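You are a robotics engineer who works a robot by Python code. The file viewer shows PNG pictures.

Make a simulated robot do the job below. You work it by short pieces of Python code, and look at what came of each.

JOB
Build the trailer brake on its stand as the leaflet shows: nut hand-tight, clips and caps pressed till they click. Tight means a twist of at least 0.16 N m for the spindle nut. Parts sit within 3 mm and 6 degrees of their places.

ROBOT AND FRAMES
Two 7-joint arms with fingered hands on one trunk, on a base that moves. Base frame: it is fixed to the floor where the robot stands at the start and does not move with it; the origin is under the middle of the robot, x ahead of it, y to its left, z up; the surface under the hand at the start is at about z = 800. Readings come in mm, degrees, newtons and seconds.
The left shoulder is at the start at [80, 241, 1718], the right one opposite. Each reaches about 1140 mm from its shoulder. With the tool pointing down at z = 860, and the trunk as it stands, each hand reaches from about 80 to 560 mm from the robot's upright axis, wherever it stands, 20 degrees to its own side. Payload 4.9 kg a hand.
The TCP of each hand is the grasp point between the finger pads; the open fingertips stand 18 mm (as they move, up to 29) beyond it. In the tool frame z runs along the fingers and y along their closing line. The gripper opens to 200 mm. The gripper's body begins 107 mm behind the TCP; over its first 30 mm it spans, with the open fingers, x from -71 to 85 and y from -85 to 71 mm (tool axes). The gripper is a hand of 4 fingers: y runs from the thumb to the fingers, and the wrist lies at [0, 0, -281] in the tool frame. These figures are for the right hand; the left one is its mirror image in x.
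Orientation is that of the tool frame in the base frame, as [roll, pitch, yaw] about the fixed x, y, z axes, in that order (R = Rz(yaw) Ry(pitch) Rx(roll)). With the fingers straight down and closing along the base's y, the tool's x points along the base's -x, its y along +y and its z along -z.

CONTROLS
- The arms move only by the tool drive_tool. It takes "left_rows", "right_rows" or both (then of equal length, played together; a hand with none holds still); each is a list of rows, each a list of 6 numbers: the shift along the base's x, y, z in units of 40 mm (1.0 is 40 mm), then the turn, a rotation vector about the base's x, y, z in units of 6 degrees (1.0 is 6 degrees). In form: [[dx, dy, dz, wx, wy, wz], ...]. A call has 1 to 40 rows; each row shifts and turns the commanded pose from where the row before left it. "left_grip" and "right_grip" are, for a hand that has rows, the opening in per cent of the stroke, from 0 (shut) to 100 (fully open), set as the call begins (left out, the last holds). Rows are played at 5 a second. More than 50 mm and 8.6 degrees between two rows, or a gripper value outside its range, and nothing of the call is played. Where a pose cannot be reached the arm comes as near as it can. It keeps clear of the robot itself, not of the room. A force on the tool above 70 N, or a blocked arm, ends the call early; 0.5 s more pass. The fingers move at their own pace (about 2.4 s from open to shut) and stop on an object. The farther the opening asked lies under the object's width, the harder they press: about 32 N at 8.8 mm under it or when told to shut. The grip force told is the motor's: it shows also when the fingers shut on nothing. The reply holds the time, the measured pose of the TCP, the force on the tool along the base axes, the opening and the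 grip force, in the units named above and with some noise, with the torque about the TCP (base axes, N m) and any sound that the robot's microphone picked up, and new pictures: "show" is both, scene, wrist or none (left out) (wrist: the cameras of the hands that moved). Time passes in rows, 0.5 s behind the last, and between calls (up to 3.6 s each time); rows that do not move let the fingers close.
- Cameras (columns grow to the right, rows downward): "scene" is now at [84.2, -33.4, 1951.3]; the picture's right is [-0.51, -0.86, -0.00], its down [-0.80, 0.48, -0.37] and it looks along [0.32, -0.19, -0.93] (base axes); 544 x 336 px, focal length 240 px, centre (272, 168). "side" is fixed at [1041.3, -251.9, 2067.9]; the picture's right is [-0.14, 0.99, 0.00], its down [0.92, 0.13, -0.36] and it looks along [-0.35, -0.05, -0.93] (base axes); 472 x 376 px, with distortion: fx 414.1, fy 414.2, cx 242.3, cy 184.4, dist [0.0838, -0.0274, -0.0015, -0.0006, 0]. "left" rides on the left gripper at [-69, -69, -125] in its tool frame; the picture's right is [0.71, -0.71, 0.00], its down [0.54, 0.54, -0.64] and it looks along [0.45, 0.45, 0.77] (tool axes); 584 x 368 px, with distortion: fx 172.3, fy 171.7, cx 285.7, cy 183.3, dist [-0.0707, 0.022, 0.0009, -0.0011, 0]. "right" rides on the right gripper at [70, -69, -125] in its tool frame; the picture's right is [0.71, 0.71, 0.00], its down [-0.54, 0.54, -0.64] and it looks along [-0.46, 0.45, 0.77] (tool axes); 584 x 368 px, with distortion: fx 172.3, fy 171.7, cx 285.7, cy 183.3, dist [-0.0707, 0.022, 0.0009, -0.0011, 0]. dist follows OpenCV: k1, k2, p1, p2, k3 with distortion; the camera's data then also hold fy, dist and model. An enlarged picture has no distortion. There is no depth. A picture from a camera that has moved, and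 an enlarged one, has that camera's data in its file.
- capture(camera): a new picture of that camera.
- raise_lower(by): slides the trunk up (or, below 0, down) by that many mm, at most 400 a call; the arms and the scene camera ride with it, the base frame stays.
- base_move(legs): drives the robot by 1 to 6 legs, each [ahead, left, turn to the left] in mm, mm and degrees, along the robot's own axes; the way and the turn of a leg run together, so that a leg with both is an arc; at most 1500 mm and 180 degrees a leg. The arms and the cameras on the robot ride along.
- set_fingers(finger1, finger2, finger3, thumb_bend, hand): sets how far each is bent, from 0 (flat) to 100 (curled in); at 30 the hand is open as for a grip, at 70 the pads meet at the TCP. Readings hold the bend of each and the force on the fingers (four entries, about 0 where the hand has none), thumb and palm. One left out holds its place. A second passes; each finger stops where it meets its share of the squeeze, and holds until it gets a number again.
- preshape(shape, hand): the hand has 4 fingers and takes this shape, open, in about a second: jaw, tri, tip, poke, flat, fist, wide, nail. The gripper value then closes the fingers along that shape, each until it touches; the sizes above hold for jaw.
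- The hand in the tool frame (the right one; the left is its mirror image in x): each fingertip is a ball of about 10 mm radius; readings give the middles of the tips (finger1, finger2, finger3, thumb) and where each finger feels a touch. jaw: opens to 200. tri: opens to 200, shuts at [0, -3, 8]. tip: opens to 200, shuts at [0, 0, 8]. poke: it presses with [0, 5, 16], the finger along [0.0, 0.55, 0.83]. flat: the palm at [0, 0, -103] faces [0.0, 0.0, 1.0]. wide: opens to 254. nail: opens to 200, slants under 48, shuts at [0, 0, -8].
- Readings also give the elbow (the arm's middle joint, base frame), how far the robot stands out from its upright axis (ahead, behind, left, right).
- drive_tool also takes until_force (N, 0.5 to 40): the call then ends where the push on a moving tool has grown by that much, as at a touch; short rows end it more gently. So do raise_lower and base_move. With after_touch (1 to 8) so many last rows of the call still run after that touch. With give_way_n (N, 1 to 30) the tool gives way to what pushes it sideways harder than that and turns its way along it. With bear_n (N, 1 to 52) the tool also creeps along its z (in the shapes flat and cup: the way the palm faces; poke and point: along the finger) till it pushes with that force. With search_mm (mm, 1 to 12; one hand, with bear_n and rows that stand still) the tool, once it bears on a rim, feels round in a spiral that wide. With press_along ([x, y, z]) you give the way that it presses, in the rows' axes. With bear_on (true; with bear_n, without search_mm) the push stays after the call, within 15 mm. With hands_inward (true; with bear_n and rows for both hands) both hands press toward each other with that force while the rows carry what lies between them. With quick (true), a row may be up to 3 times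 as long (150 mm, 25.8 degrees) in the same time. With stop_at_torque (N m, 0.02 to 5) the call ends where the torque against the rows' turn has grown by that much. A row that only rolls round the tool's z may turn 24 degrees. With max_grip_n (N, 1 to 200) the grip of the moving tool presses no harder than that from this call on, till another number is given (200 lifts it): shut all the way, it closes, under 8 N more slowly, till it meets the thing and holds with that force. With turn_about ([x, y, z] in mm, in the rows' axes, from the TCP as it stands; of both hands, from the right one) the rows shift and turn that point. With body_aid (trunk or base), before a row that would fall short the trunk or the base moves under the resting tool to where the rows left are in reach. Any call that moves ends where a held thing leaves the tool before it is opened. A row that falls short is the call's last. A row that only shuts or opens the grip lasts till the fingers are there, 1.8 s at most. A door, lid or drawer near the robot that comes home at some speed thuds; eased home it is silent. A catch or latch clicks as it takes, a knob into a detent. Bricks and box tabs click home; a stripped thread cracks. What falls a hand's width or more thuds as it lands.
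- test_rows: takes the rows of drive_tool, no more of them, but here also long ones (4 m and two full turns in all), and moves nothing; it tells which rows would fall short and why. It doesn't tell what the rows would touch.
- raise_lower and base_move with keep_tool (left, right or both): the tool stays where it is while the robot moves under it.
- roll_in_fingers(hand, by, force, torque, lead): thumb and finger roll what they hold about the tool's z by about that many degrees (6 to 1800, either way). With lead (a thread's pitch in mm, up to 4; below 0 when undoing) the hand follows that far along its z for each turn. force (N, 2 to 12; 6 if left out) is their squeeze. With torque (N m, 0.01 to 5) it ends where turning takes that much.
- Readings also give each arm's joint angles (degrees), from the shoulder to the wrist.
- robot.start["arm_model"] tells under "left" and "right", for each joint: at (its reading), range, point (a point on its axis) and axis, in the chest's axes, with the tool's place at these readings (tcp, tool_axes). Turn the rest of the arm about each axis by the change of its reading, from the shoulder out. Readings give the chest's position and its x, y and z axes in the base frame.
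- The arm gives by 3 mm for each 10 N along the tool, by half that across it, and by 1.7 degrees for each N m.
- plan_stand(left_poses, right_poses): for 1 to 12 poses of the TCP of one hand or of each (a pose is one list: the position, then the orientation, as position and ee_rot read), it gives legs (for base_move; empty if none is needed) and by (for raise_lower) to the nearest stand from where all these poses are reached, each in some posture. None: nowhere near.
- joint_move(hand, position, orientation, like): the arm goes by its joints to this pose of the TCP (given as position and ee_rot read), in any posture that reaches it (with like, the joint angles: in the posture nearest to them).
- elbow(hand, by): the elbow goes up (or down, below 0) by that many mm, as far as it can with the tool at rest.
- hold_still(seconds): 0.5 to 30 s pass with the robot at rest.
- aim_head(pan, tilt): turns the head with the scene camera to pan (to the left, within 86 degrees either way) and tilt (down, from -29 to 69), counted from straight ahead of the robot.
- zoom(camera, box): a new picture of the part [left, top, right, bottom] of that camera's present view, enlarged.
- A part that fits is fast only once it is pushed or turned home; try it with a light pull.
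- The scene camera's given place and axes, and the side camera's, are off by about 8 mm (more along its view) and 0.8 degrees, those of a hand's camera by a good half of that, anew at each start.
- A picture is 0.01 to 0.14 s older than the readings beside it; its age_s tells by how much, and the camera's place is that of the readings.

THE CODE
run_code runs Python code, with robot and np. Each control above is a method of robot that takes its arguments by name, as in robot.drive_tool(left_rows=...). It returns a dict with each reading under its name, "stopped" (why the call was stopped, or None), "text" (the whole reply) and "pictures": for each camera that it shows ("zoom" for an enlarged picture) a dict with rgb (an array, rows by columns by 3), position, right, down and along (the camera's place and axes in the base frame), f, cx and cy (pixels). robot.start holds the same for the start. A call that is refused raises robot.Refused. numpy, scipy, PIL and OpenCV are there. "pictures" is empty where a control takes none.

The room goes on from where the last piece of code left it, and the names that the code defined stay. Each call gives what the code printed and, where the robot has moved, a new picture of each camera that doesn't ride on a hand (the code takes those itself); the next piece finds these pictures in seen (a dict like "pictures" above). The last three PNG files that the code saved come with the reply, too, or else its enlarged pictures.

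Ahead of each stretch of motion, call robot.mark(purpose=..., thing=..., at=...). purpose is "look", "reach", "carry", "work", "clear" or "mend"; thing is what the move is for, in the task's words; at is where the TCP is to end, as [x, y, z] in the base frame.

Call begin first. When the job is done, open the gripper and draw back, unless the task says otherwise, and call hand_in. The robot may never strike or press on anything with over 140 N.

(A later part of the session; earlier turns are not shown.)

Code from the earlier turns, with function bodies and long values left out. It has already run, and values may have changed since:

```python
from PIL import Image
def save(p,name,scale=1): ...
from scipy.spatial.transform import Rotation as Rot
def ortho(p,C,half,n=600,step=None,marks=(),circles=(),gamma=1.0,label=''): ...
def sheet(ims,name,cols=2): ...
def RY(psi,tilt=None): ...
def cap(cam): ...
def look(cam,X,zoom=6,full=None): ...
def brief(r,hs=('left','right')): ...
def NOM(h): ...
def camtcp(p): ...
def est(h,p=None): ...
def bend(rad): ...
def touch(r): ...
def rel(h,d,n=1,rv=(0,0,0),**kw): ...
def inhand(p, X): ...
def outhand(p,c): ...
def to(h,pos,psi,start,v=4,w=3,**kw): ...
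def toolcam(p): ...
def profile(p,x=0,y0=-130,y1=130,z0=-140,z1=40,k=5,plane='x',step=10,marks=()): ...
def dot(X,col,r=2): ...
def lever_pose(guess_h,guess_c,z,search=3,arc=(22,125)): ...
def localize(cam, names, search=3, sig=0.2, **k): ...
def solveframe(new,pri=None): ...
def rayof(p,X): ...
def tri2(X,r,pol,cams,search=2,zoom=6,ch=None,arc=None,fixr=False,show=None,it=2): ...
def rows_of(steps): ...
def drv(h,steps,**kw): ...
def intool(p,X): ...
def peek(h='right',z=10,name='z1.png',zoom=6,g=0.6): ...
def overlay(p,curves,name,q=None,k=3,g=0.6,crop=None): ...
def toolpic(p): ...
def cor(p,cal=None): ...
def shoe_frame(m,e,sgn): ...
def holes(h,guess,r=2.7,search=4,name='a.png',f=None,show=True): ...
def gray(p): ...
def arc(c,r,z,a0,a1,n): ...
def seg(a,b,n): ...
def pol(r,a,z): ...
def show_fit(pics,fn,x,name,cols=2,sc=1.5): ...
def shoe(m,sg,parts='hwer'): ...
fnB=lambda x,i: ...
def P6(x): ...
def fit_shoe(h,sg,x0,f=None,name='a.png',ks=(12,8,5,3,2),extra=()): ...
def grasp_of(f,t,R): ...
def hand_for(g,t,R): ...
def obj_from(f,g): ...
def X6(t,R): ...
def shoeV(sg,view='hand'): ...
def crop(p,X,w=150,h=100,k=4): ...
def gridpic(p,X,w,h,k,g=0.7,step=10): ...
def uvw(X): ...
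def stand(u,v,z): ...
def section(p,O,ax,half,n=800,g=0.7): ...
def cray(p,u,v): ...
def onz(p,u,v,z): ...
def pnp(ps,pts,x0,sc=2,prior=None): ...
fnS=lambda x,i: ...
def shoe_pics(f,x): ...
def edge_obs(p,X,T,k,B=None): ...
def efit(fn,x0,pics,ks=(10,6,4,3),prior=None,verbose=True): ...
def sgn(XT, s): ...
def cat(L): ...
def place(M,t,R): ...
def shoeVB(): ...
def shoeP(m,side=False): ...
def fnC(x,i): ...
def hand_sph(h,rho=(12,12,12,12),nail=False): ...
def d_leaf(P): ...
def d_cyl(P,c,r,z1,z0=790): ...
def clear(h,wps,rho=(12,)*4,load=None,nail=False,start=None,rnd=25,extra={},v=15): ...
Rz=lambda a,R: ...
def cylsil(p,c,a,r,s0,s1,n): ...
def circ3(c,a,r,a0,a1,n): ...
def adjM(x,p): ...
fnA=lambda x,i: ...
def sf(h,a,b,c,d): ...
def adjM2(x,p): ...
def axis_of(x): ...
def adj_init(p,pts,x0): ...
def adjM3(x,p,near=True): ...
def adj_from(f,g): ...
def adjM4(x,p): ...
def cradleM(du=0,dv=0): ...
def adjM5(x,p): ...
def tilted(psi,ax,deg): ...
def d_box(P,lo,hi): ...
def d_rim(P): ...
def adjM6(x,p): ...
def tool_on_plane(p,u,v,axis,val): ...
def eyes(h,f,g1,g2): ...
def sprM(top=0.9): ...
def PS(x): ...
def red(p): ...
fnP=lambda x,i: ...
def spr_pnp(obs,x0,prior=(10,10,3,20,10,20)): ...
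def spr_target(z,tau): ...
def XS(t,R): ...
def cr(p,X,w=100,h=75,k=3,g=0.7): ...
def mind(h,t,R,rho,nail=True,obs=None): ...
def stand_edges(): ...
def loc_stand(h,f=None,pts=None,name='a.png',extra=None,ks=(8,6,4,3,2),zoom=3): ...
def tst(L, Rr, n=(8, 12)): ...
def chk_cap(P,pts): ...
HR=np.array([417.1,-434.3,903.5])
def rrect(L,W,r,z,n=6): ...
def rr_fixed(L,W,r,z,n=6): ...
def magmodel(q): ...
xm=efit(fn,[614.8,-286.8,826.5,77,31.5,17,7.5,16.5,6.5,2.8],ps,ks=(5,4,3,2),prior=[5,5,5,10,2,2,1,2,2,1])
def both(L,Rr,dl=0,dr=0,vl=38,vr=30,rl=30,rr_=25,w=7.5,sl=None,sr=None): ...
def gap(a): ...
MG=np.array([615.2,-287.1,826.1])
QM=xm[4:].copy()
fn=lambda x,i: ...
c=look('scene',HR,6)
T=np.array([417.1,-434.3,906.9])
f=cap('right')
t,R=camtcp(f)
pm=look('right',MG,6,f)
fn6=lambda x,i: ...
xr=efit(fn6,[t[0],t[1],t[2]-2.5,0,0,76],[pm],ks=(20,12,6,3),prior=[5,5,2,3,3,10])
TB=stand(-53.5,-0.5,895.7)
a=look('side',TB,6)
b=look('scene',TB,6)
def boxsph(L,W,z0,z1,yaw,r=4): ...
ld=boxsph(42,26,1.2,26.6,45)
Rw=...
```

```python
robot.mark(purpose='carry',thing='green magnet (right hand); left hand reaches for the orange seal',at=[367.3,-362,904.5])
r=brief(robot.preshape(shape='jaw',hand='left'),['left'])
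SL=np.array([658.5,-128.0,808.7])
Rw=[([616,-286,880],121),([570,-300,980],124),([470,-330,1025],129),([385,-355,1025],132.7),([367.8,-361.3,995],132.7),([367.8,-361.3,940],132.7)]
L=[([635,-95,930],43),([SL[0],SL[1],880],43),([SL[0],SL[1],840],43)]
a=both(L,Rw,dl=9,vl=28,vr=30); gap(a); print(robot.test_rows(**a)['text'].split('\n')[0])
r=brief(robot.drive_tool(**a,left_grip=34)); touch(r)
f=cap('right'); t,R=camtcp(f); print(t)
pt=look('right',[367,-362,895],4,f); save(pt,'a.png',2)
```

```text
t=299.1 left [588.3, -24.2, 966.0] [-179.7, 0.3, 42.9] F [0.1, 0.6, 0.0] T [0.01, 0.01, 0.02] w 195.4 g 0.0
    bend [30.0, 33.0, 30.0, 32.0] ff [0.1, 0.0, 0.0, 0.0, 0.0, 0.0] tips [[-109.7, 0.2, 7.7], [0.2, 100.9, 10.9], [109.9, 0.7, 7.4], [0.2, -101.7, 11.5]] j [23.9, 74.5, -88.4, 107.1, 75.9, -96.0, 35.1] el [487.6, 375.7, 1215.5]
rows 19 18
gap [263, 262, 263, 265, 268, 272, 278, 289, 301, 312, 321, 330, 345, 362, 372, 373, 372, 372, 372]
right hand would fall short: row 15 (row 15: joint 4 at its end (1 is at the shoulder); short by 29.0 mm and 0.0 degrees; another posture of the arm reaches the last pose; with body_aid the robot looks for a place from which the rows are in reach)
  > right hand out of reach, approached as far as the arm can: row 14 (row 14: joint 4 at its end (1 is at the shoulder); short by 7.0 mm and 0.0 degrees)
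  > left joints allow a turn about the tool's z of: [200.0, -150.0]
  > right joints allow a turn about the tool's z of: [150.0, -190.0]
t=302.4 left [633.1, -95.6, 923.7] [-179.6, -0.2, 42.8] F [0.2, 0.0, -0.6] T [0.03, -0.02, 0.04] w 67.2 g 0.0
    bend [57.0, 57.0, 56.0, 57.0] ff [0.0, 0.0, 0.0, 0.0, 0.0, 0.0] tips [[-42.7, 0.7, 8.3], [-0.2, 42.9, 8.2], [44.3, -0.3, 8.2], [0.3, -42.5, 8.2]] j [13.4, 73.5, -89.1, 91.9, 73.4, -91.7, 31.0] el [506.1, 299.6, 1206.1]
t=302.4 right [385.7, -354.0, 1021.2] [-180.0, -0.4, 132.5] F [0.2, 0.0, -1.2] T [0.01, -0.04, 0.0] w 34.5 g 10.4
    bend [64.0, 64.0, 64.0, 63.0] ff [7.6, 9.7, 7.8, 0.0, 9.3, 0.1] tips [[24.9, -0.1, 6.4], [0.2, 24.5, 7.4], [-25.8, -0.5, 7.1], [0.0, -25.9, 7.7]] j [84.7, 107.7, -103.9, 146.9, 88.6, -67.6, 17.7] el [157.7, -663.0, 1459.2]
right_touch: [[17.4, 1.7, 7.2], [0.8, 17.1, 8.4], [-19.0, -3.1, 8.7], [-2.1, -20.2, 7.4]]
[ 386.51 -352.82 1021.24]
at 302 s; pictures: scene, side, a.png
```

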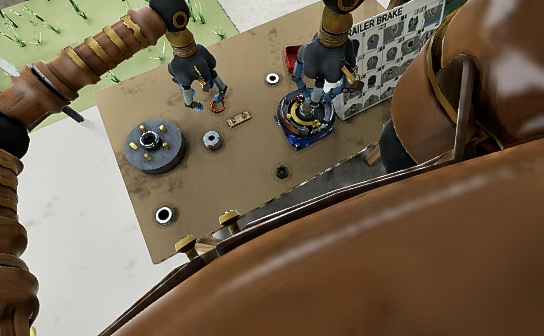

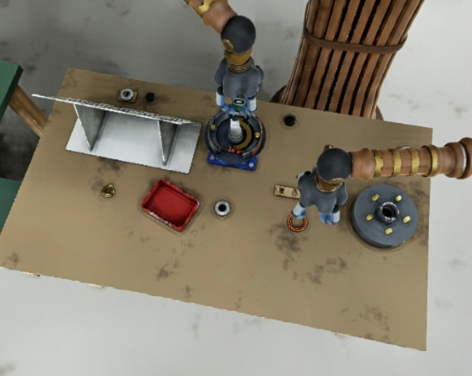

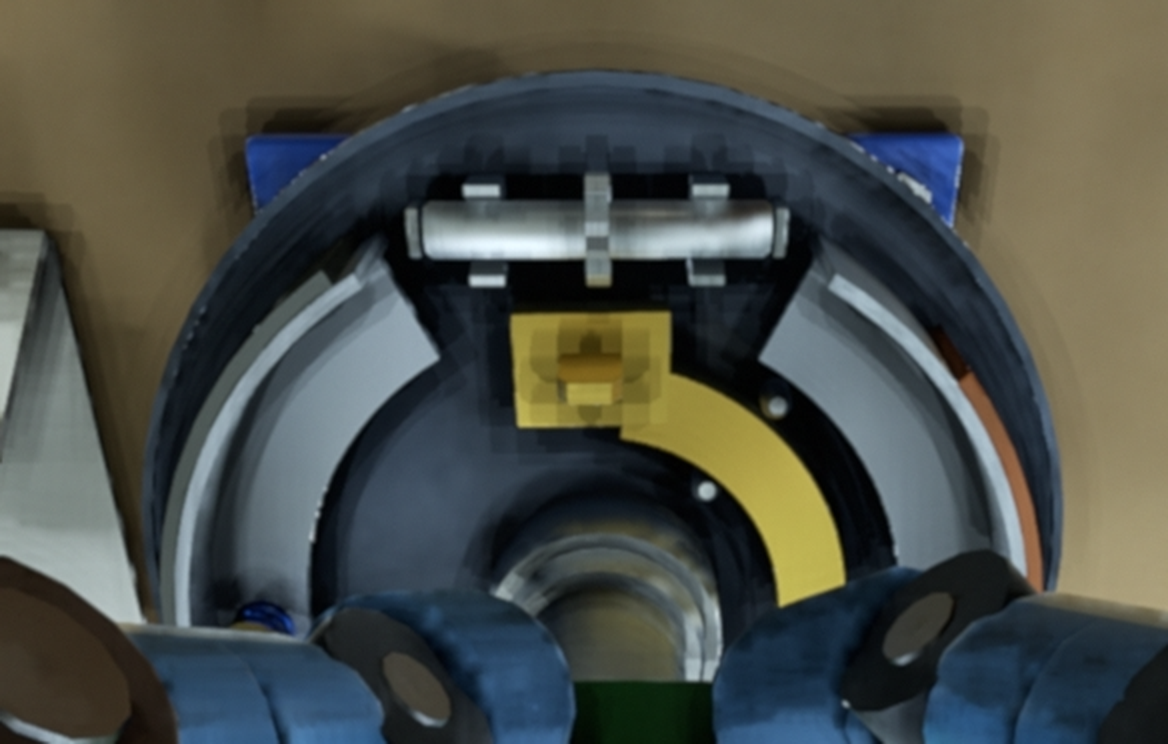

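```python
t_,R_=loc_stand('right',f,[stand(-55,45,885),stand(-55,-45,885)],name='b.png'); dz=t_-t
pt=look('right',[367,-362,890],6,f); pS=look('scene',[367,-362,890],6)
sheet([ortho(pt,np.array([367,-362,877.7])-dz,22,800,step=2),ortho(pt,np.array([367,-362,895.7])-dz,22,800,step=2)],'a.png'); print(dz)
keepR=(pt,dz.copy())
```

```text
efit [1.03 0.11 0.2 ] med px 0.22 n 427
hand true [ 385.49 -352.93 1021.04]
[-1.03 -0.11 -0.2 ]
at 302 s; pictures: b.png, a.png
```

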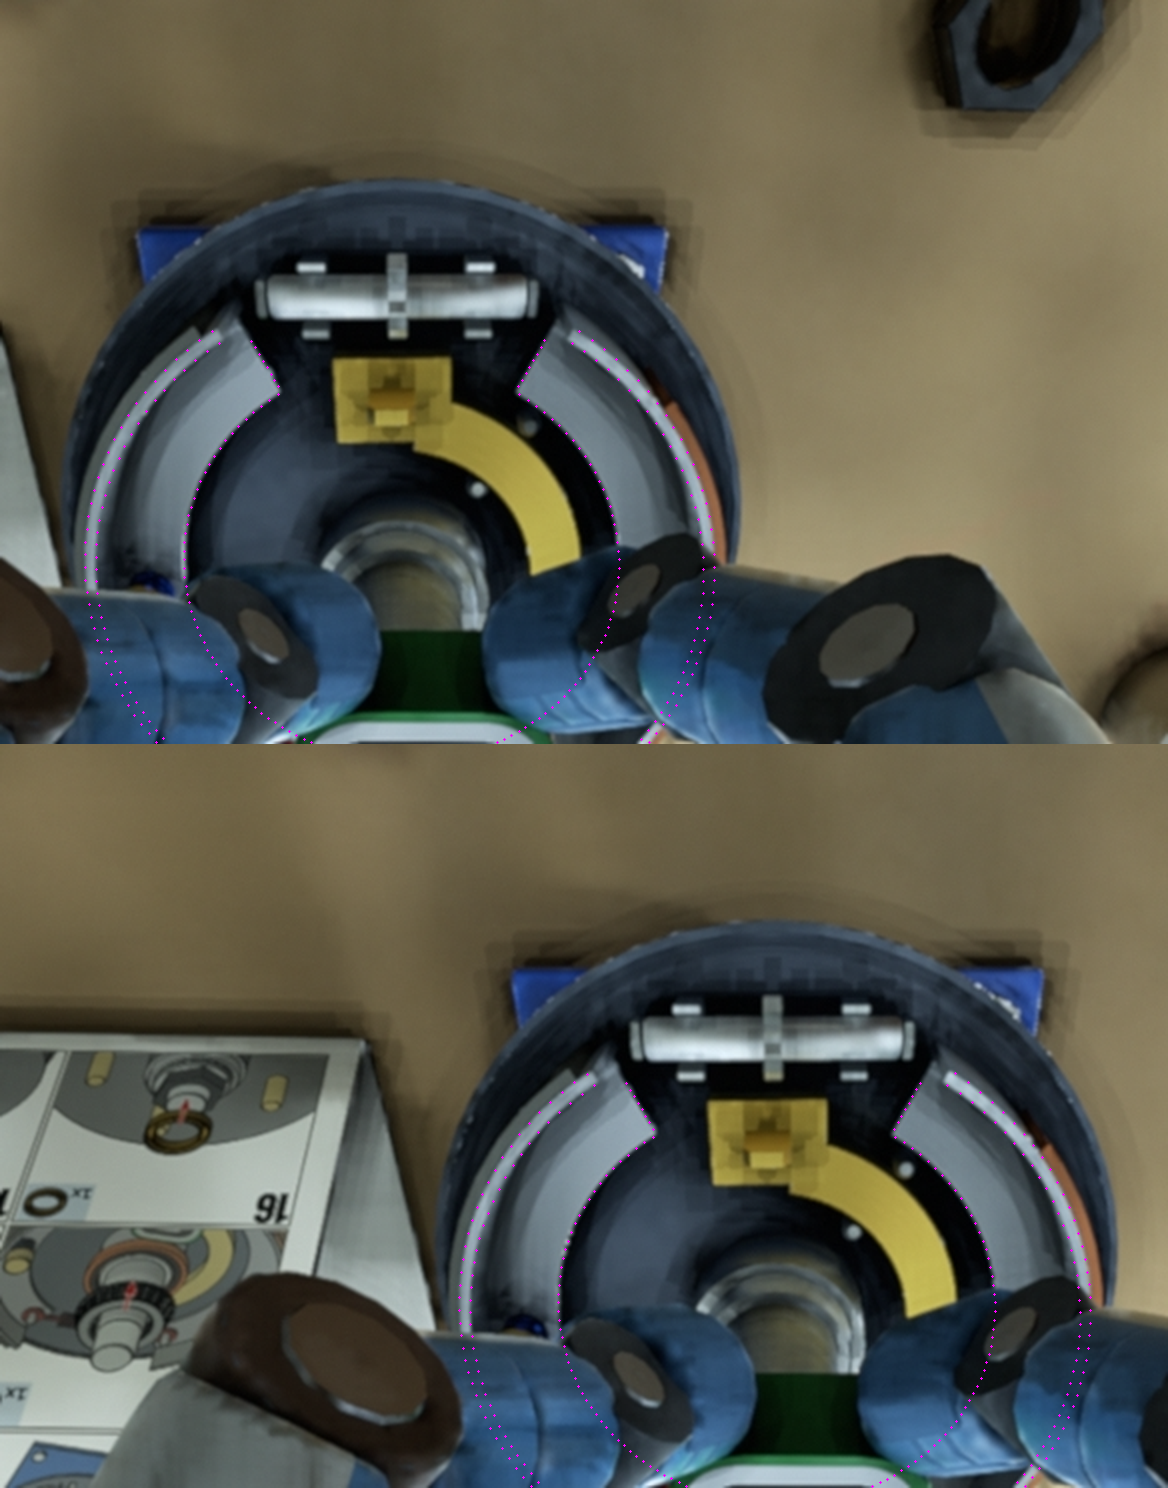

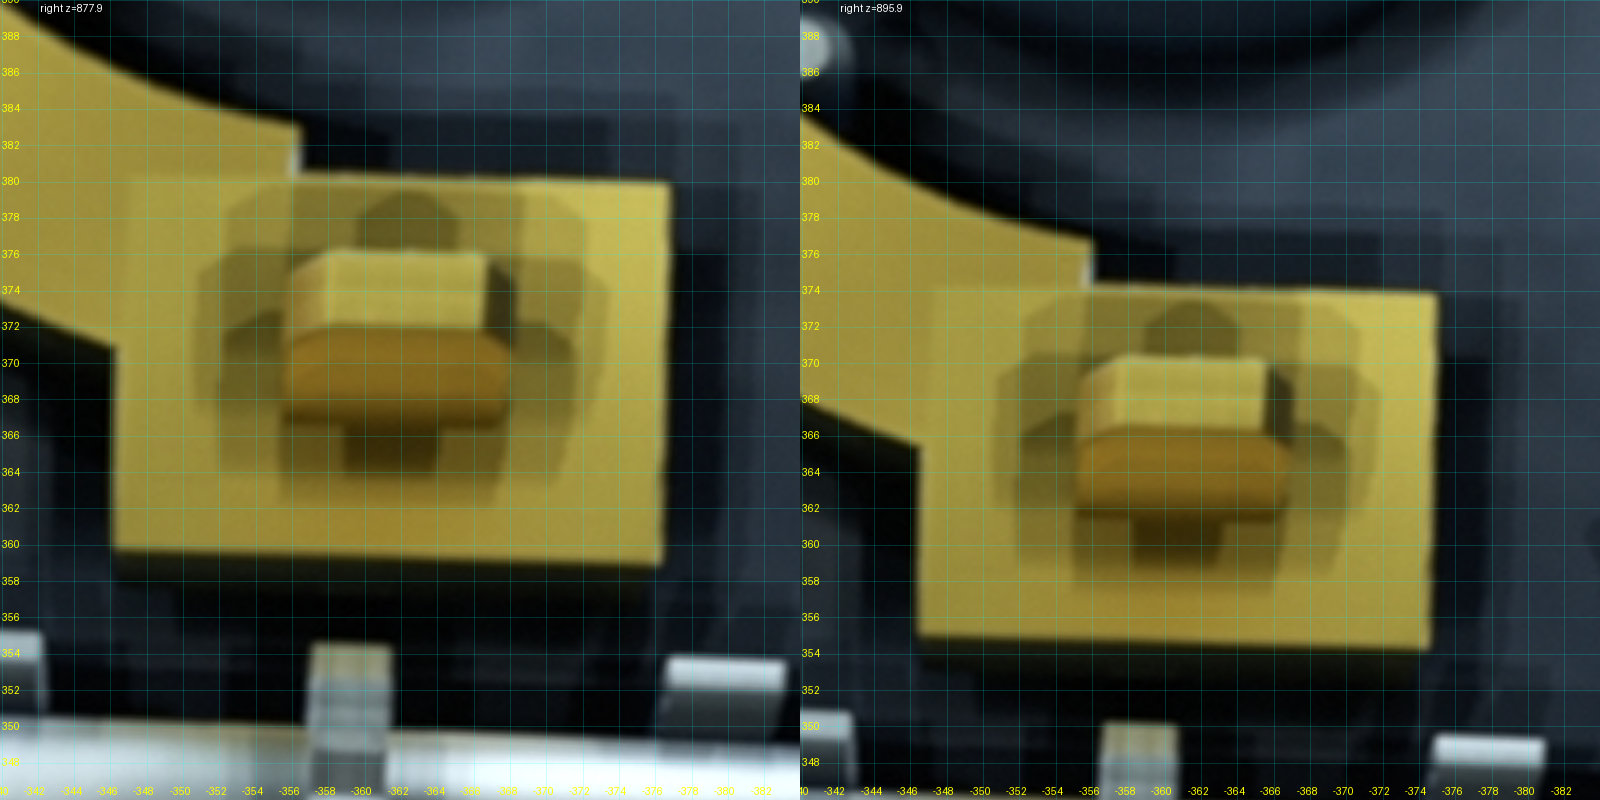

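```python
TB=np.array([367.4,-361.75,895.7])
r=brief(robot.raise_lower(by=80,keep_tool='both')); touch(r)
Rw=[([370,-360.5,1012],133.1),([367.8,-361.3,995],133.1),([367.8,-361.3,938],133.1)]
L=[([SL[0],SL[1],885],43),([SL[0],SL[1],840],43)]
a=both(L,Rw,vl=25,vr=20,rr_=10); txt=robot.test_rows(**a)['text']; print(txt.split('\n')[0])
clear('right',Rw,rho=(25.5,)*4,load=ld,rnd=10,v=5)
def run(a,**kw):
    txt=robot.test_rows(**{k:v for k,v in a.items()})['text'].split('\n')[0]
    if 'every row is in reach' not in txt: print('NOT RUN:',txt); return None
    r=brief(robot.drive_tool(**a,**kw),[h for h in('left','right') if h+'_rows' in a]); touch(r); return r
```

```text
t=304.3 left [632.3, -95.1, 924.9] [-180.0, -0.1, 42.9] F [0.6, -0.2, -0.4] T [-0.01, 0.02, 0.01] w 67.2 g 0.1
    bend [57.0, 57.0, 56.0, 57.0] ff [0.1, 0.0, 0.1, 0.1, 0.0, 0.0] tips [[-42.7, 0.7, 8.3], [-0.2, 42.9, 8.2], [44.3, -0.3, 8.2], [0.3, -42.5, 8.2]] j [13.0, 68.8, -93.2, 88.0, 68.7, -86.4, 29.1] el [494.1, 295.5, 1247.3]
t=304.3 right [386.0, -355.6, 1021.2] [-179.8, -0.4, 132.4] F [-0.6, -0.5, -1.8] T [-0.03, -0.02, 0.0] w 34.2 g 9.8
    bend [64.0, 64.0, 64.0, 63.0] ff [7.1, 9.8, 7.8, 0.0, 10.1, 0.0] tips [[25.9, 0.0, 7.6], [0.2, 24.5, 7.4], [-25.8, -0.5, 7.1], [0.0, -25.9, 7.7]] j [81.3, 100.5, -115.6, 144.4, 75.2, -66.7, 21.2] el [183.3, -672.9, 1475.8]
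right_touch: [[18.3, 0.8, 8.6], [1.5, 16.5, 8.7], [-19.0, -1.8, 8.1], [-2.3, -19.1, 7.6]]
rows 7 7
every row is in reach
('hand', 'leaf') 83.2 tcp [ 368. -361.  938.] pt [-65.   0. -50.]
('hand', 'spindle') 11.4 tcp [ 368. -361.  938.] pt [ 0. 26.  8.]
('hand', 'shoes') 23.8 tcp [ 368. -361.  938.] pt [  0. -26.   8.]
('hand', 'pins') 55.1 tcp [ 368. -361.  938.] pt [-28.   0.   3.]
('load', 'leaf') 117.2 tcp [ 368. -361.  938.] pt [-18.  -6.  23.]
('load', 'spindle') 16.8 tcp [ 386. -354. 1021.] pt [-9.  4. 23.]
('load', 'shoes') 24.1 tcp [ 368. -361.  938.] pt [ -6. -18.  23.]
('load', 'pins') 63.9 tcp [ 368. -361.  938.] pt [-18.  -6.  23.]
at 304 s; pictures: scene, side
```

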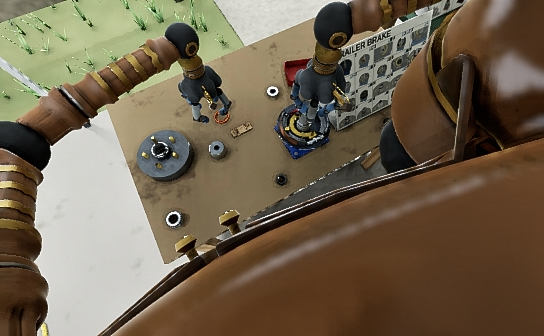

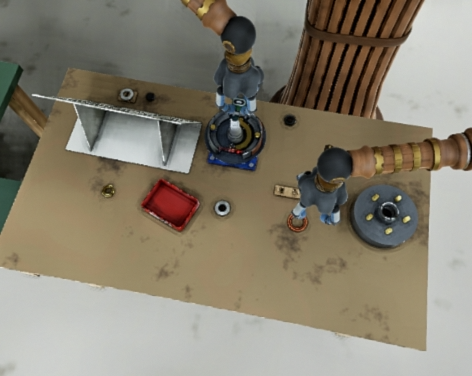

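```python
Rw=[([370,-360.5,1012],133.1),([367.6,-361.6,995],133.1),([367.6,-361.6,932],133.1)]
L=[([SL[0],SL[1],885],43),([SL[0],SL[1],834],43)]
a=both(L,Rw,vl=25,vr=20,rr_=10); r=run(a)
def chk_mag():
    f=cap('right'); t,R=camtcp(f)
    pm=look('right',t+[0,0,-8],6,f)
    xr=efit(fn6,[t[0],t[1],t[2]-1.2,0,0,88.5],[pm],ks=(20,12,6,3),prior=[5,5,2,3,3,10])
    tm,Rm=P6(xr); bot=tm+Rm.apply([0,0,-25.4])
    t_,R_=loc_stand('right',f,[stand(-55,45,885),stand(-55,-45,885)],name='b.png'); dz=t_-t
    print('magnet bottom centre',bot+dz,'vs tab',TB,'yaw',xr[5])
    pt=look('right',[365,-362,885],6,f)
    ax=np.array([[TB[0],TB[1],z] for z in (877.7,895.7)])-dz
    sheet([ortho(pt,np.array([367,-362,877.7])-dz,22,800,step=2,marks=[ax[0]]),ortho(pt,np.array([367,-362,895.7])-dz,22,800,step=2,marks=[ax[1],[bot[0],bot[1],ax[1][2]]])],'a.png')
    return f,xr,bot,dz
f,xr,bot,dz=chk_mag(); print(bot,dz)
```

```text
rows 7 8
  > left joints allow a turn about the tool's z of: [190.0, -160.0]
  > right joints allow a turn about the tool's z of: [180.0, -210.0]
t=306.2 left [658.5, -128.6, 833.7] [-180.0, -0.1, 42.8] F [-0.8, -0.2, -0.5] T [0.01, 0.02, 0.02] w 67.2 g 0.0
    bend [57.0, 56.0, 56.0, 57.0] ff [0.0, 0.1, 0.0, 0.0, 0.1, 0.0] tips [[-42.7, 0.7, 8.3], [-0.2, 42.9, 8.2], [44.3, -0.3, 8.2], [0.3, -42.5, 8.2]] j [5.1, 64.2, -94.4, 71.8, 66.1, -78.5, 23.0] el [484.0, 233.0, 1214.4]
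t=306.2 right [365.8, -361.4, 932.0] [-179.9, 0.0, 133.0] F [-0.4, -0.1, -1.3] T [0.02, 0.0, -0.01] w 34.4 g 10.0
    bend [64.0, 64.0, 64.0, 63.0] ff [6.7, 10.0, 7.6, 0.0, 10.5, 0.0] tips [[25.9, 0.0, 7.6], [0.2, 24.5, 7.4], [-25.8, -0.5, 7.1], [0.0, -25.9, 7.7]] j [81.3, 92.1, -128.0, 140.9, 60.0, -65.5, 22.6] el [180.8, -675.7, 1404.7]
right_touch: [[17.8, 1.1, 8.2], [1.3, 16.6, 8.5], [-19.0, -2.7, 8.2], [-2.4, -19.1, 7.2]]
efit [ 366.11 -361.35  931.13    0.07    0.5    88.07] med px 0.07 n 62
efit [ 0.35 -0.46  0.05] med px 0.45 n 306
hand true [ 366.   -359.86  932.27]
magnet bottom centre [ 365.54 -360.86  905.68] vs tab [ 367.4  -361.75  895.7 ] yaw 88.07284608989923
[ 365.89 -361.31  905.73] [-0.35  0.46 -0.05]
at 306 s; pictures: scene, side, b.png, a.png
```

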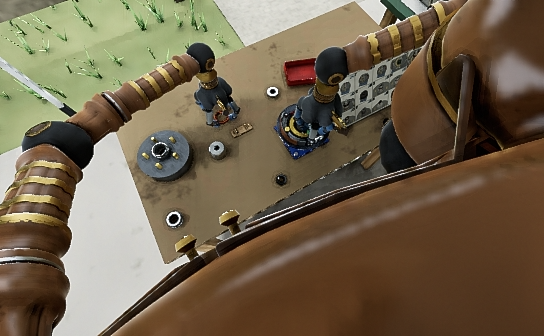

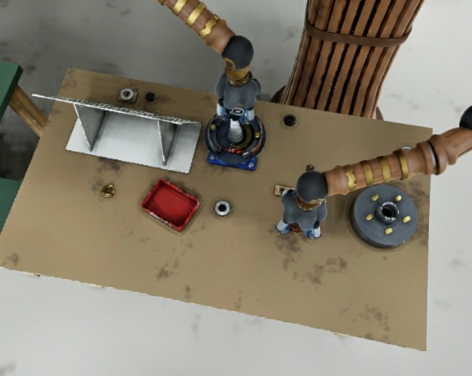

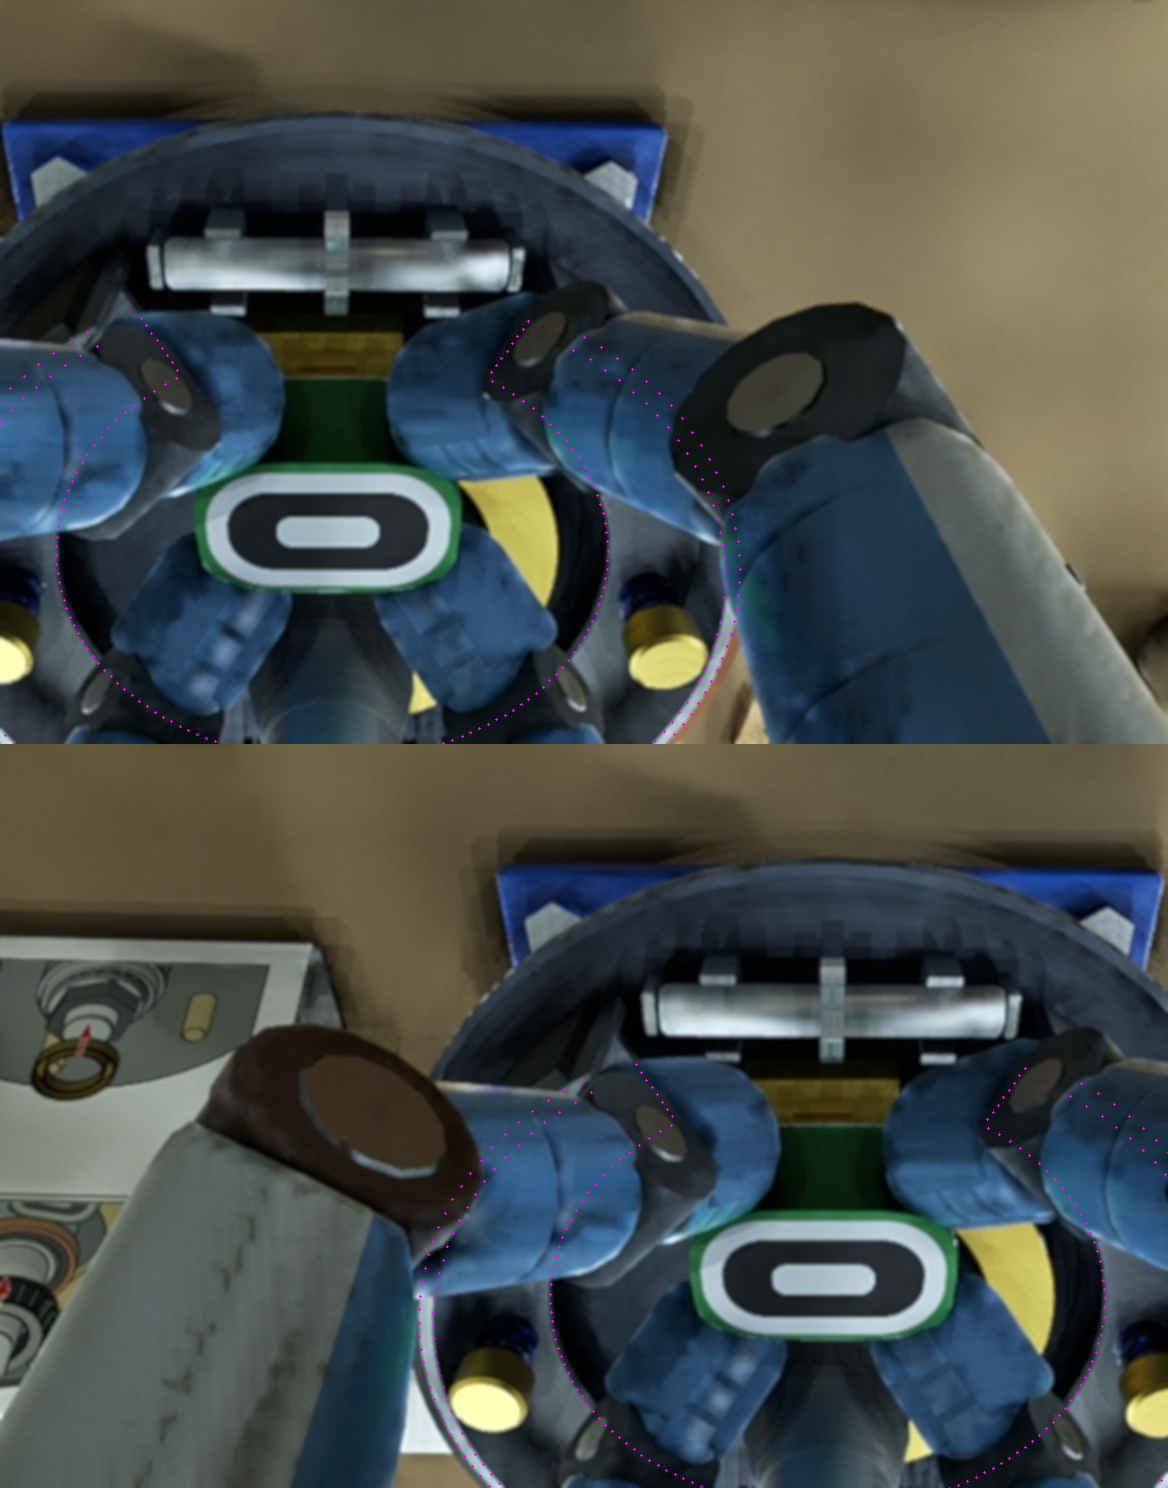

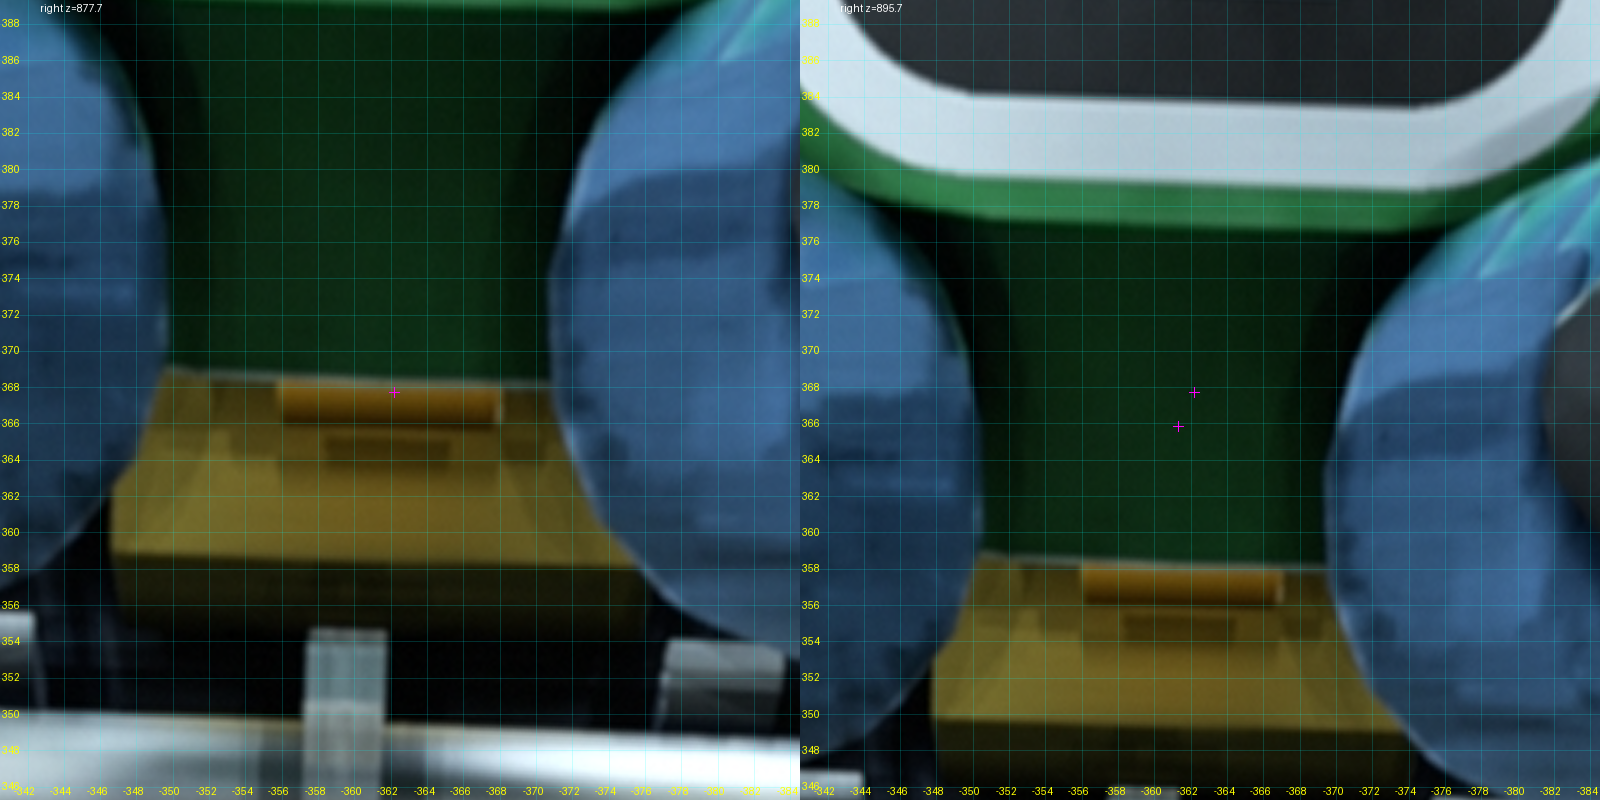

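```python
r=drv('right',[[1.0,-0.4,-4,0,0,0.2],[0.75,-0.2,-4,0,0,0.2]])
f,xr,bot,dz=chk_mag(); print(bot,dz)
```

```text
> right joints allow a turn about the tool's z of: [180.0, -210.0]
t=307.0 right [367.9, -361.4, 923.9] [180.0, 0.4, 133.4] F [-0.1, 0.0, 1.0] T [0.02, -0.03, -0.01] w 34.3 g 9.8
    bend [64.0, 64.0, 64.0, 63.0] ff [7.1, 10.5, 7.9, 0.0, 10.6, 0.0] tips [[25.9, 0.0, 7.6], [0.2, 24.5, 7.4], [-25.8, -0.5, 7.1], [0.0, -25.9, 7.7]] j [81.0, 91.3, -128.9, 140.3, 58.5, -65.4, 22.4] el [183.3, -677.0, 1394.0]
right_touch: [[17.8, 0.3, 7.7], [1.4, 18.1, 8.4], [-19.0, -2.1, 8.1], [-3.3, -19.2, 6.9]]
efit [ 366.89 -361.31  922.9    -0.04    0.54   88.74] med px 0.07 n 62
efit [ 0.61  0.16 -0.71] med px 0.54 n 303
hand true [ 366.44 -360.46  924.7 ]
magnet bottom centre [ 366.03 -361.49  898.22] vs tab [ 367.4  -361.75  895.7 ] yaw 88.73661180845825
[ 366.65 -361.33  897.51] [-0.61 -0.16  0.71]
at 307 s; pictures: scene, side, b.png, a.png
```

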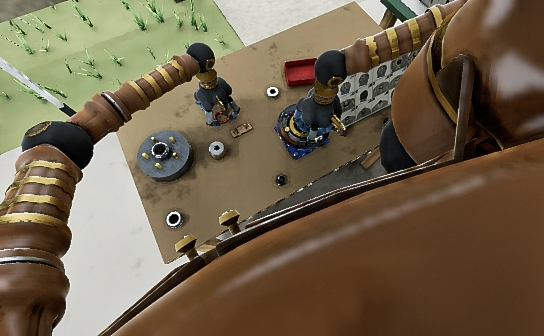

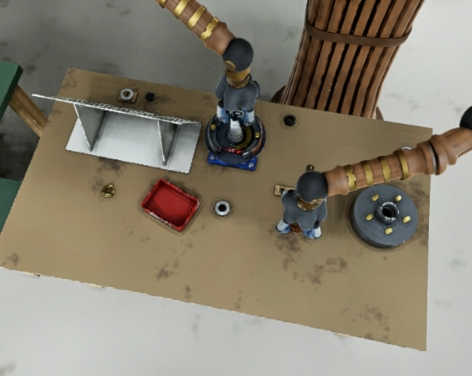

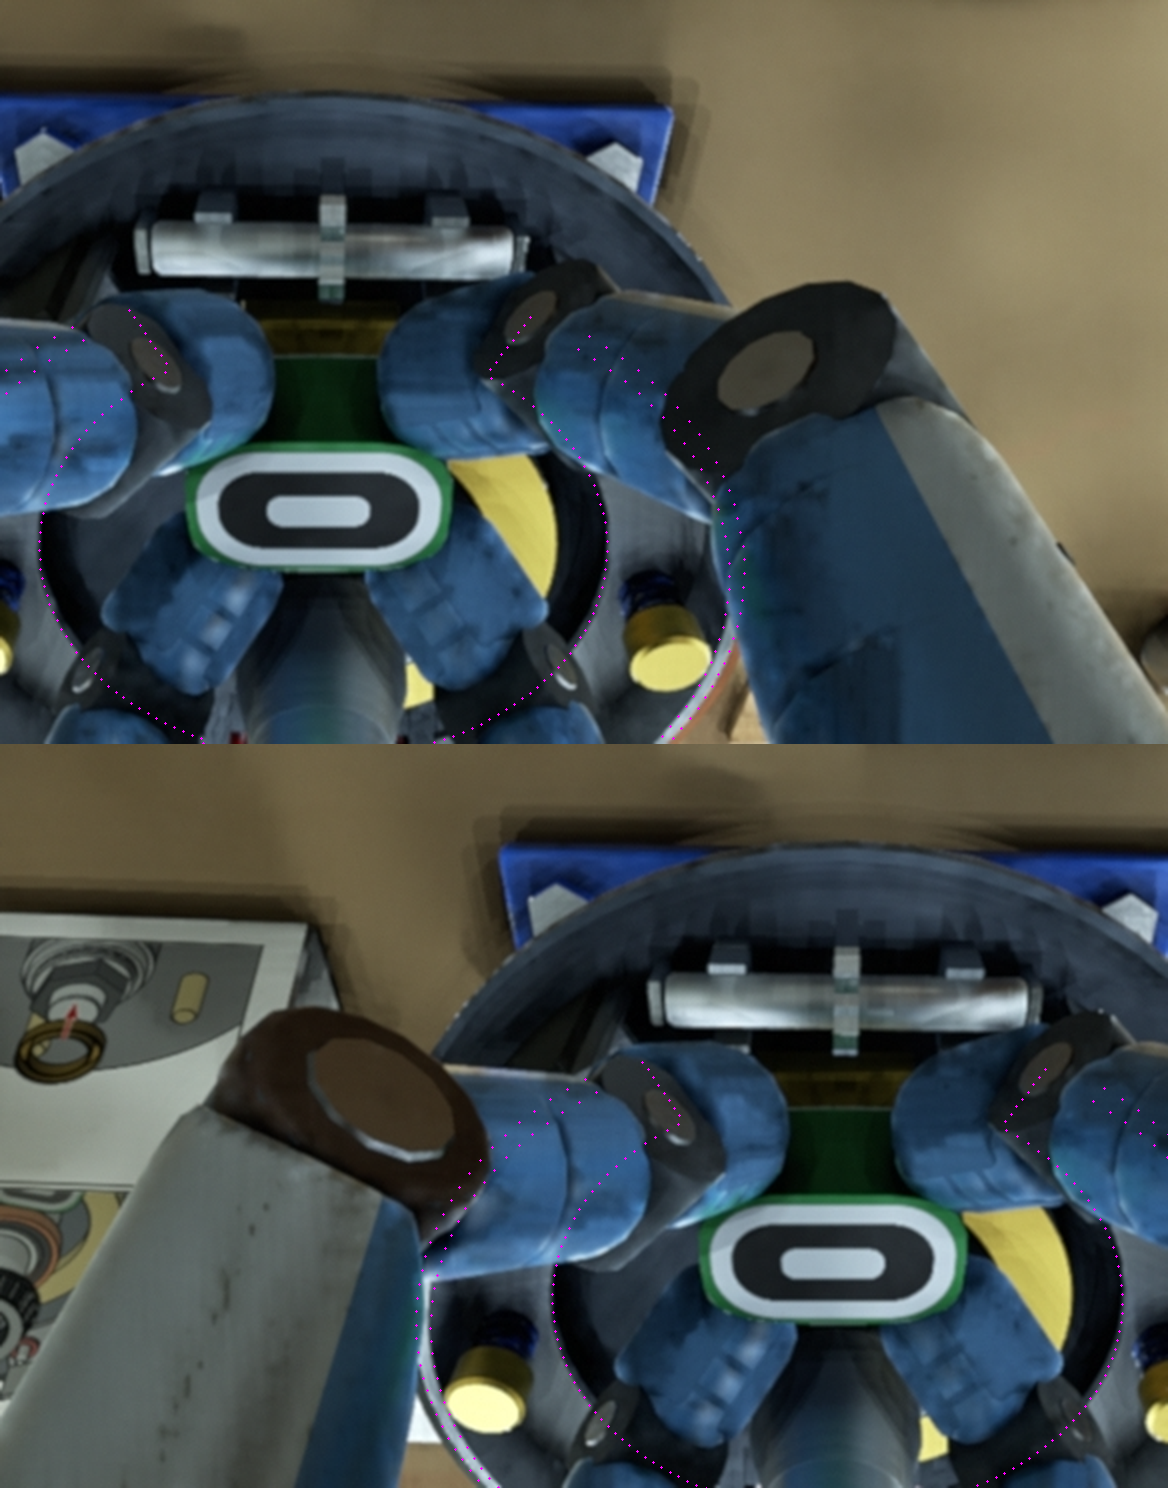

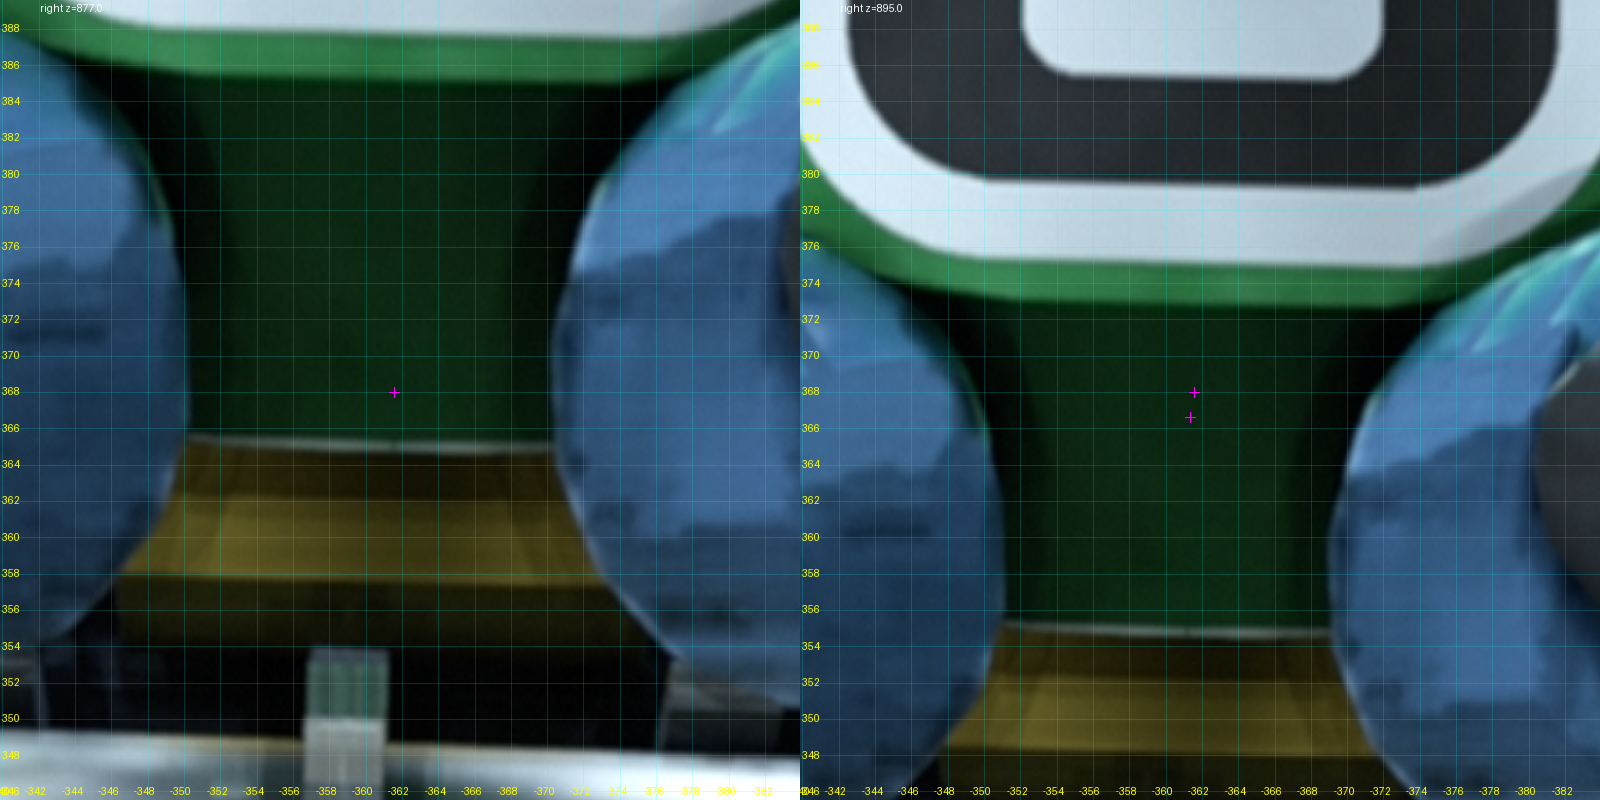

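```python
r=drv('right',[[0,0,-1.5]]*3+[[0,0,-3]]*5+[[0,0,-1.5]]*2,until_force=5)
f=cap('right'); t,R=camtcp(f); print(t)
pm=look('right',t+[0,0,-8],6,f)
xr=efit(fn6,[t[0],t[1],t[2]-1.2,0,0,88.5],[pm],ks=(20,12,6,3),prior=[5,5,2,3,3,10])
save(look('right',t+[0,0,-15],4,f),'a.png',2)
```

```text
STOPPED: stopped in row 3 (right hand): the force on the tool changed by as much as was asked; the commanded pose now lies on the row's line, as far along as the tool got
  > right joints allow a turn about the tool's z of: [180.0, -210.0]
  > stopped in row 3 (right hand): the force on the tool changed by as much as was asked; the commanded pose now lies on the row's line, as far along as the tool got
t=308.0 right [369.2, -362.1, 923.0] [180.0, 0.4, 133.4] F [0.0, -0.3, 0.6] T [0.01, 0.01, -0.04] w 34.8 g 10.0
    bend [64.0, 64.0, 64.0, 63.0] ff [7.4, 11.4, 8.0, 0.0, 11.0, 0.0] tips [[24.7, -0.1, 7.4], [0.2, 24.5, 7.4], [-25.8, -0.5, 7.1], [0.0, -25.9, 7.7]] j [81.1, 91.3, -128.8, 140.2, 58.5, -65.4, 22.3] el [181.7, -678.4, 1395.3]
right_touch: [[18.6, 1.9, 7.5], [1.1, 18.6, 8.2], [-19.3, -2.4, 8.2], [-3.2, -18.6, 7.5]]
[ 367.93 -361.31  924.83]
efit [ 367.75 -362.32  924.07    0.13    0.99   89.03] med px 0.07 n 62
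at 308 s; pictures: scene, side, a.png
```

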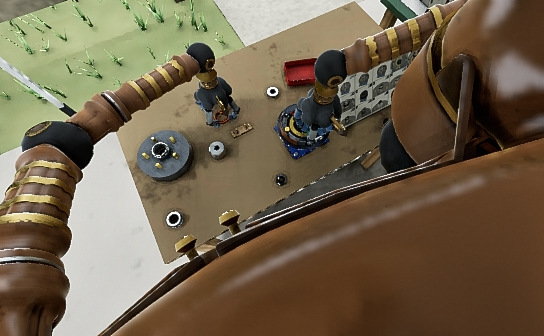

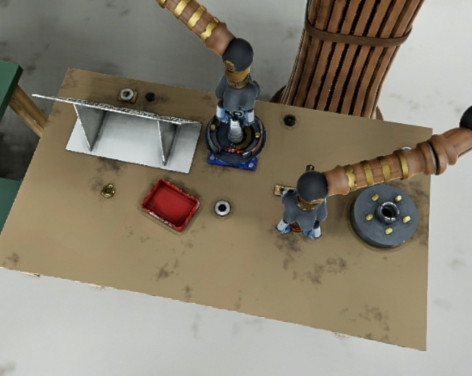

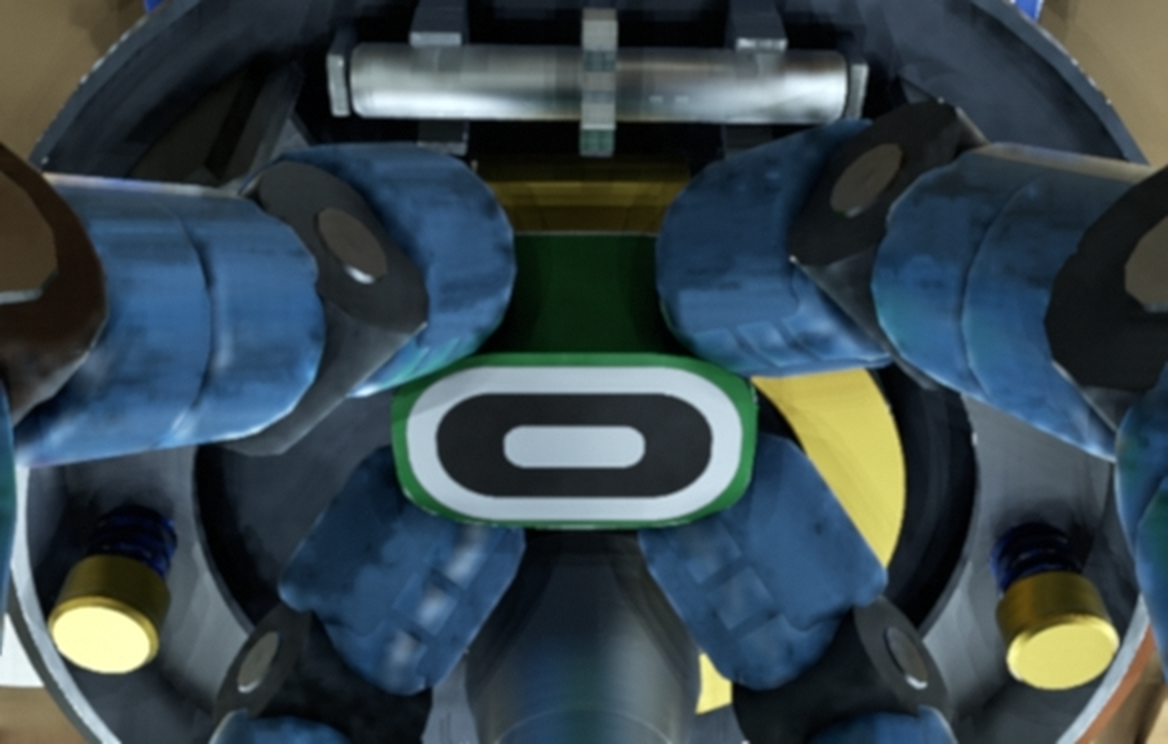

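```python
# leaflet plane
A=np.array([352,-492,801.]); Bv=np.array([505,-498,1065.])-A
def leaf(s,w): return A+Bv*s+np.array([-0.04,-1,0])*w
fs=cap('scene'); ims=[]
for s,w in ((0.6,280),(0.6,360)):
    p=look('scene',leaf(s,w),6,fs); ims.append(Image.fromarray(p['rgb']).resize((1088,672),Image.LANCZOS))
for s,w in ((0.6,280),):
    p=look('right',leaf(s,w),3,f); ims.append(Image.fromarray(p['rgb']).rotate(180).resize((1088,672),Image.LANCZOS))
sheet(ims,'a.png',2)
t_,R_=loc_stand('right',f,[stand(-55,45,885),stand(-55,-45,885)],name='c.png')
pt=look('right',[360,-362,895],6,f)
sheet([ortho(pt,np.array([360,-362,878.0]),16,800,step=1),ortho(pt,np.array([360,-362,xr[2]-25.4]),16,800,step=1),ortho(pm,np.array([367,-362,xr[2]]),24,800,step=2)],'b.png')
```

```text
efit [ 0.56 -0.18  0.5 ] med px 0.53 n 290
hand true [ 367.37 -361.12  924.33]
at 308 s; pictures: c.png, b.png
```

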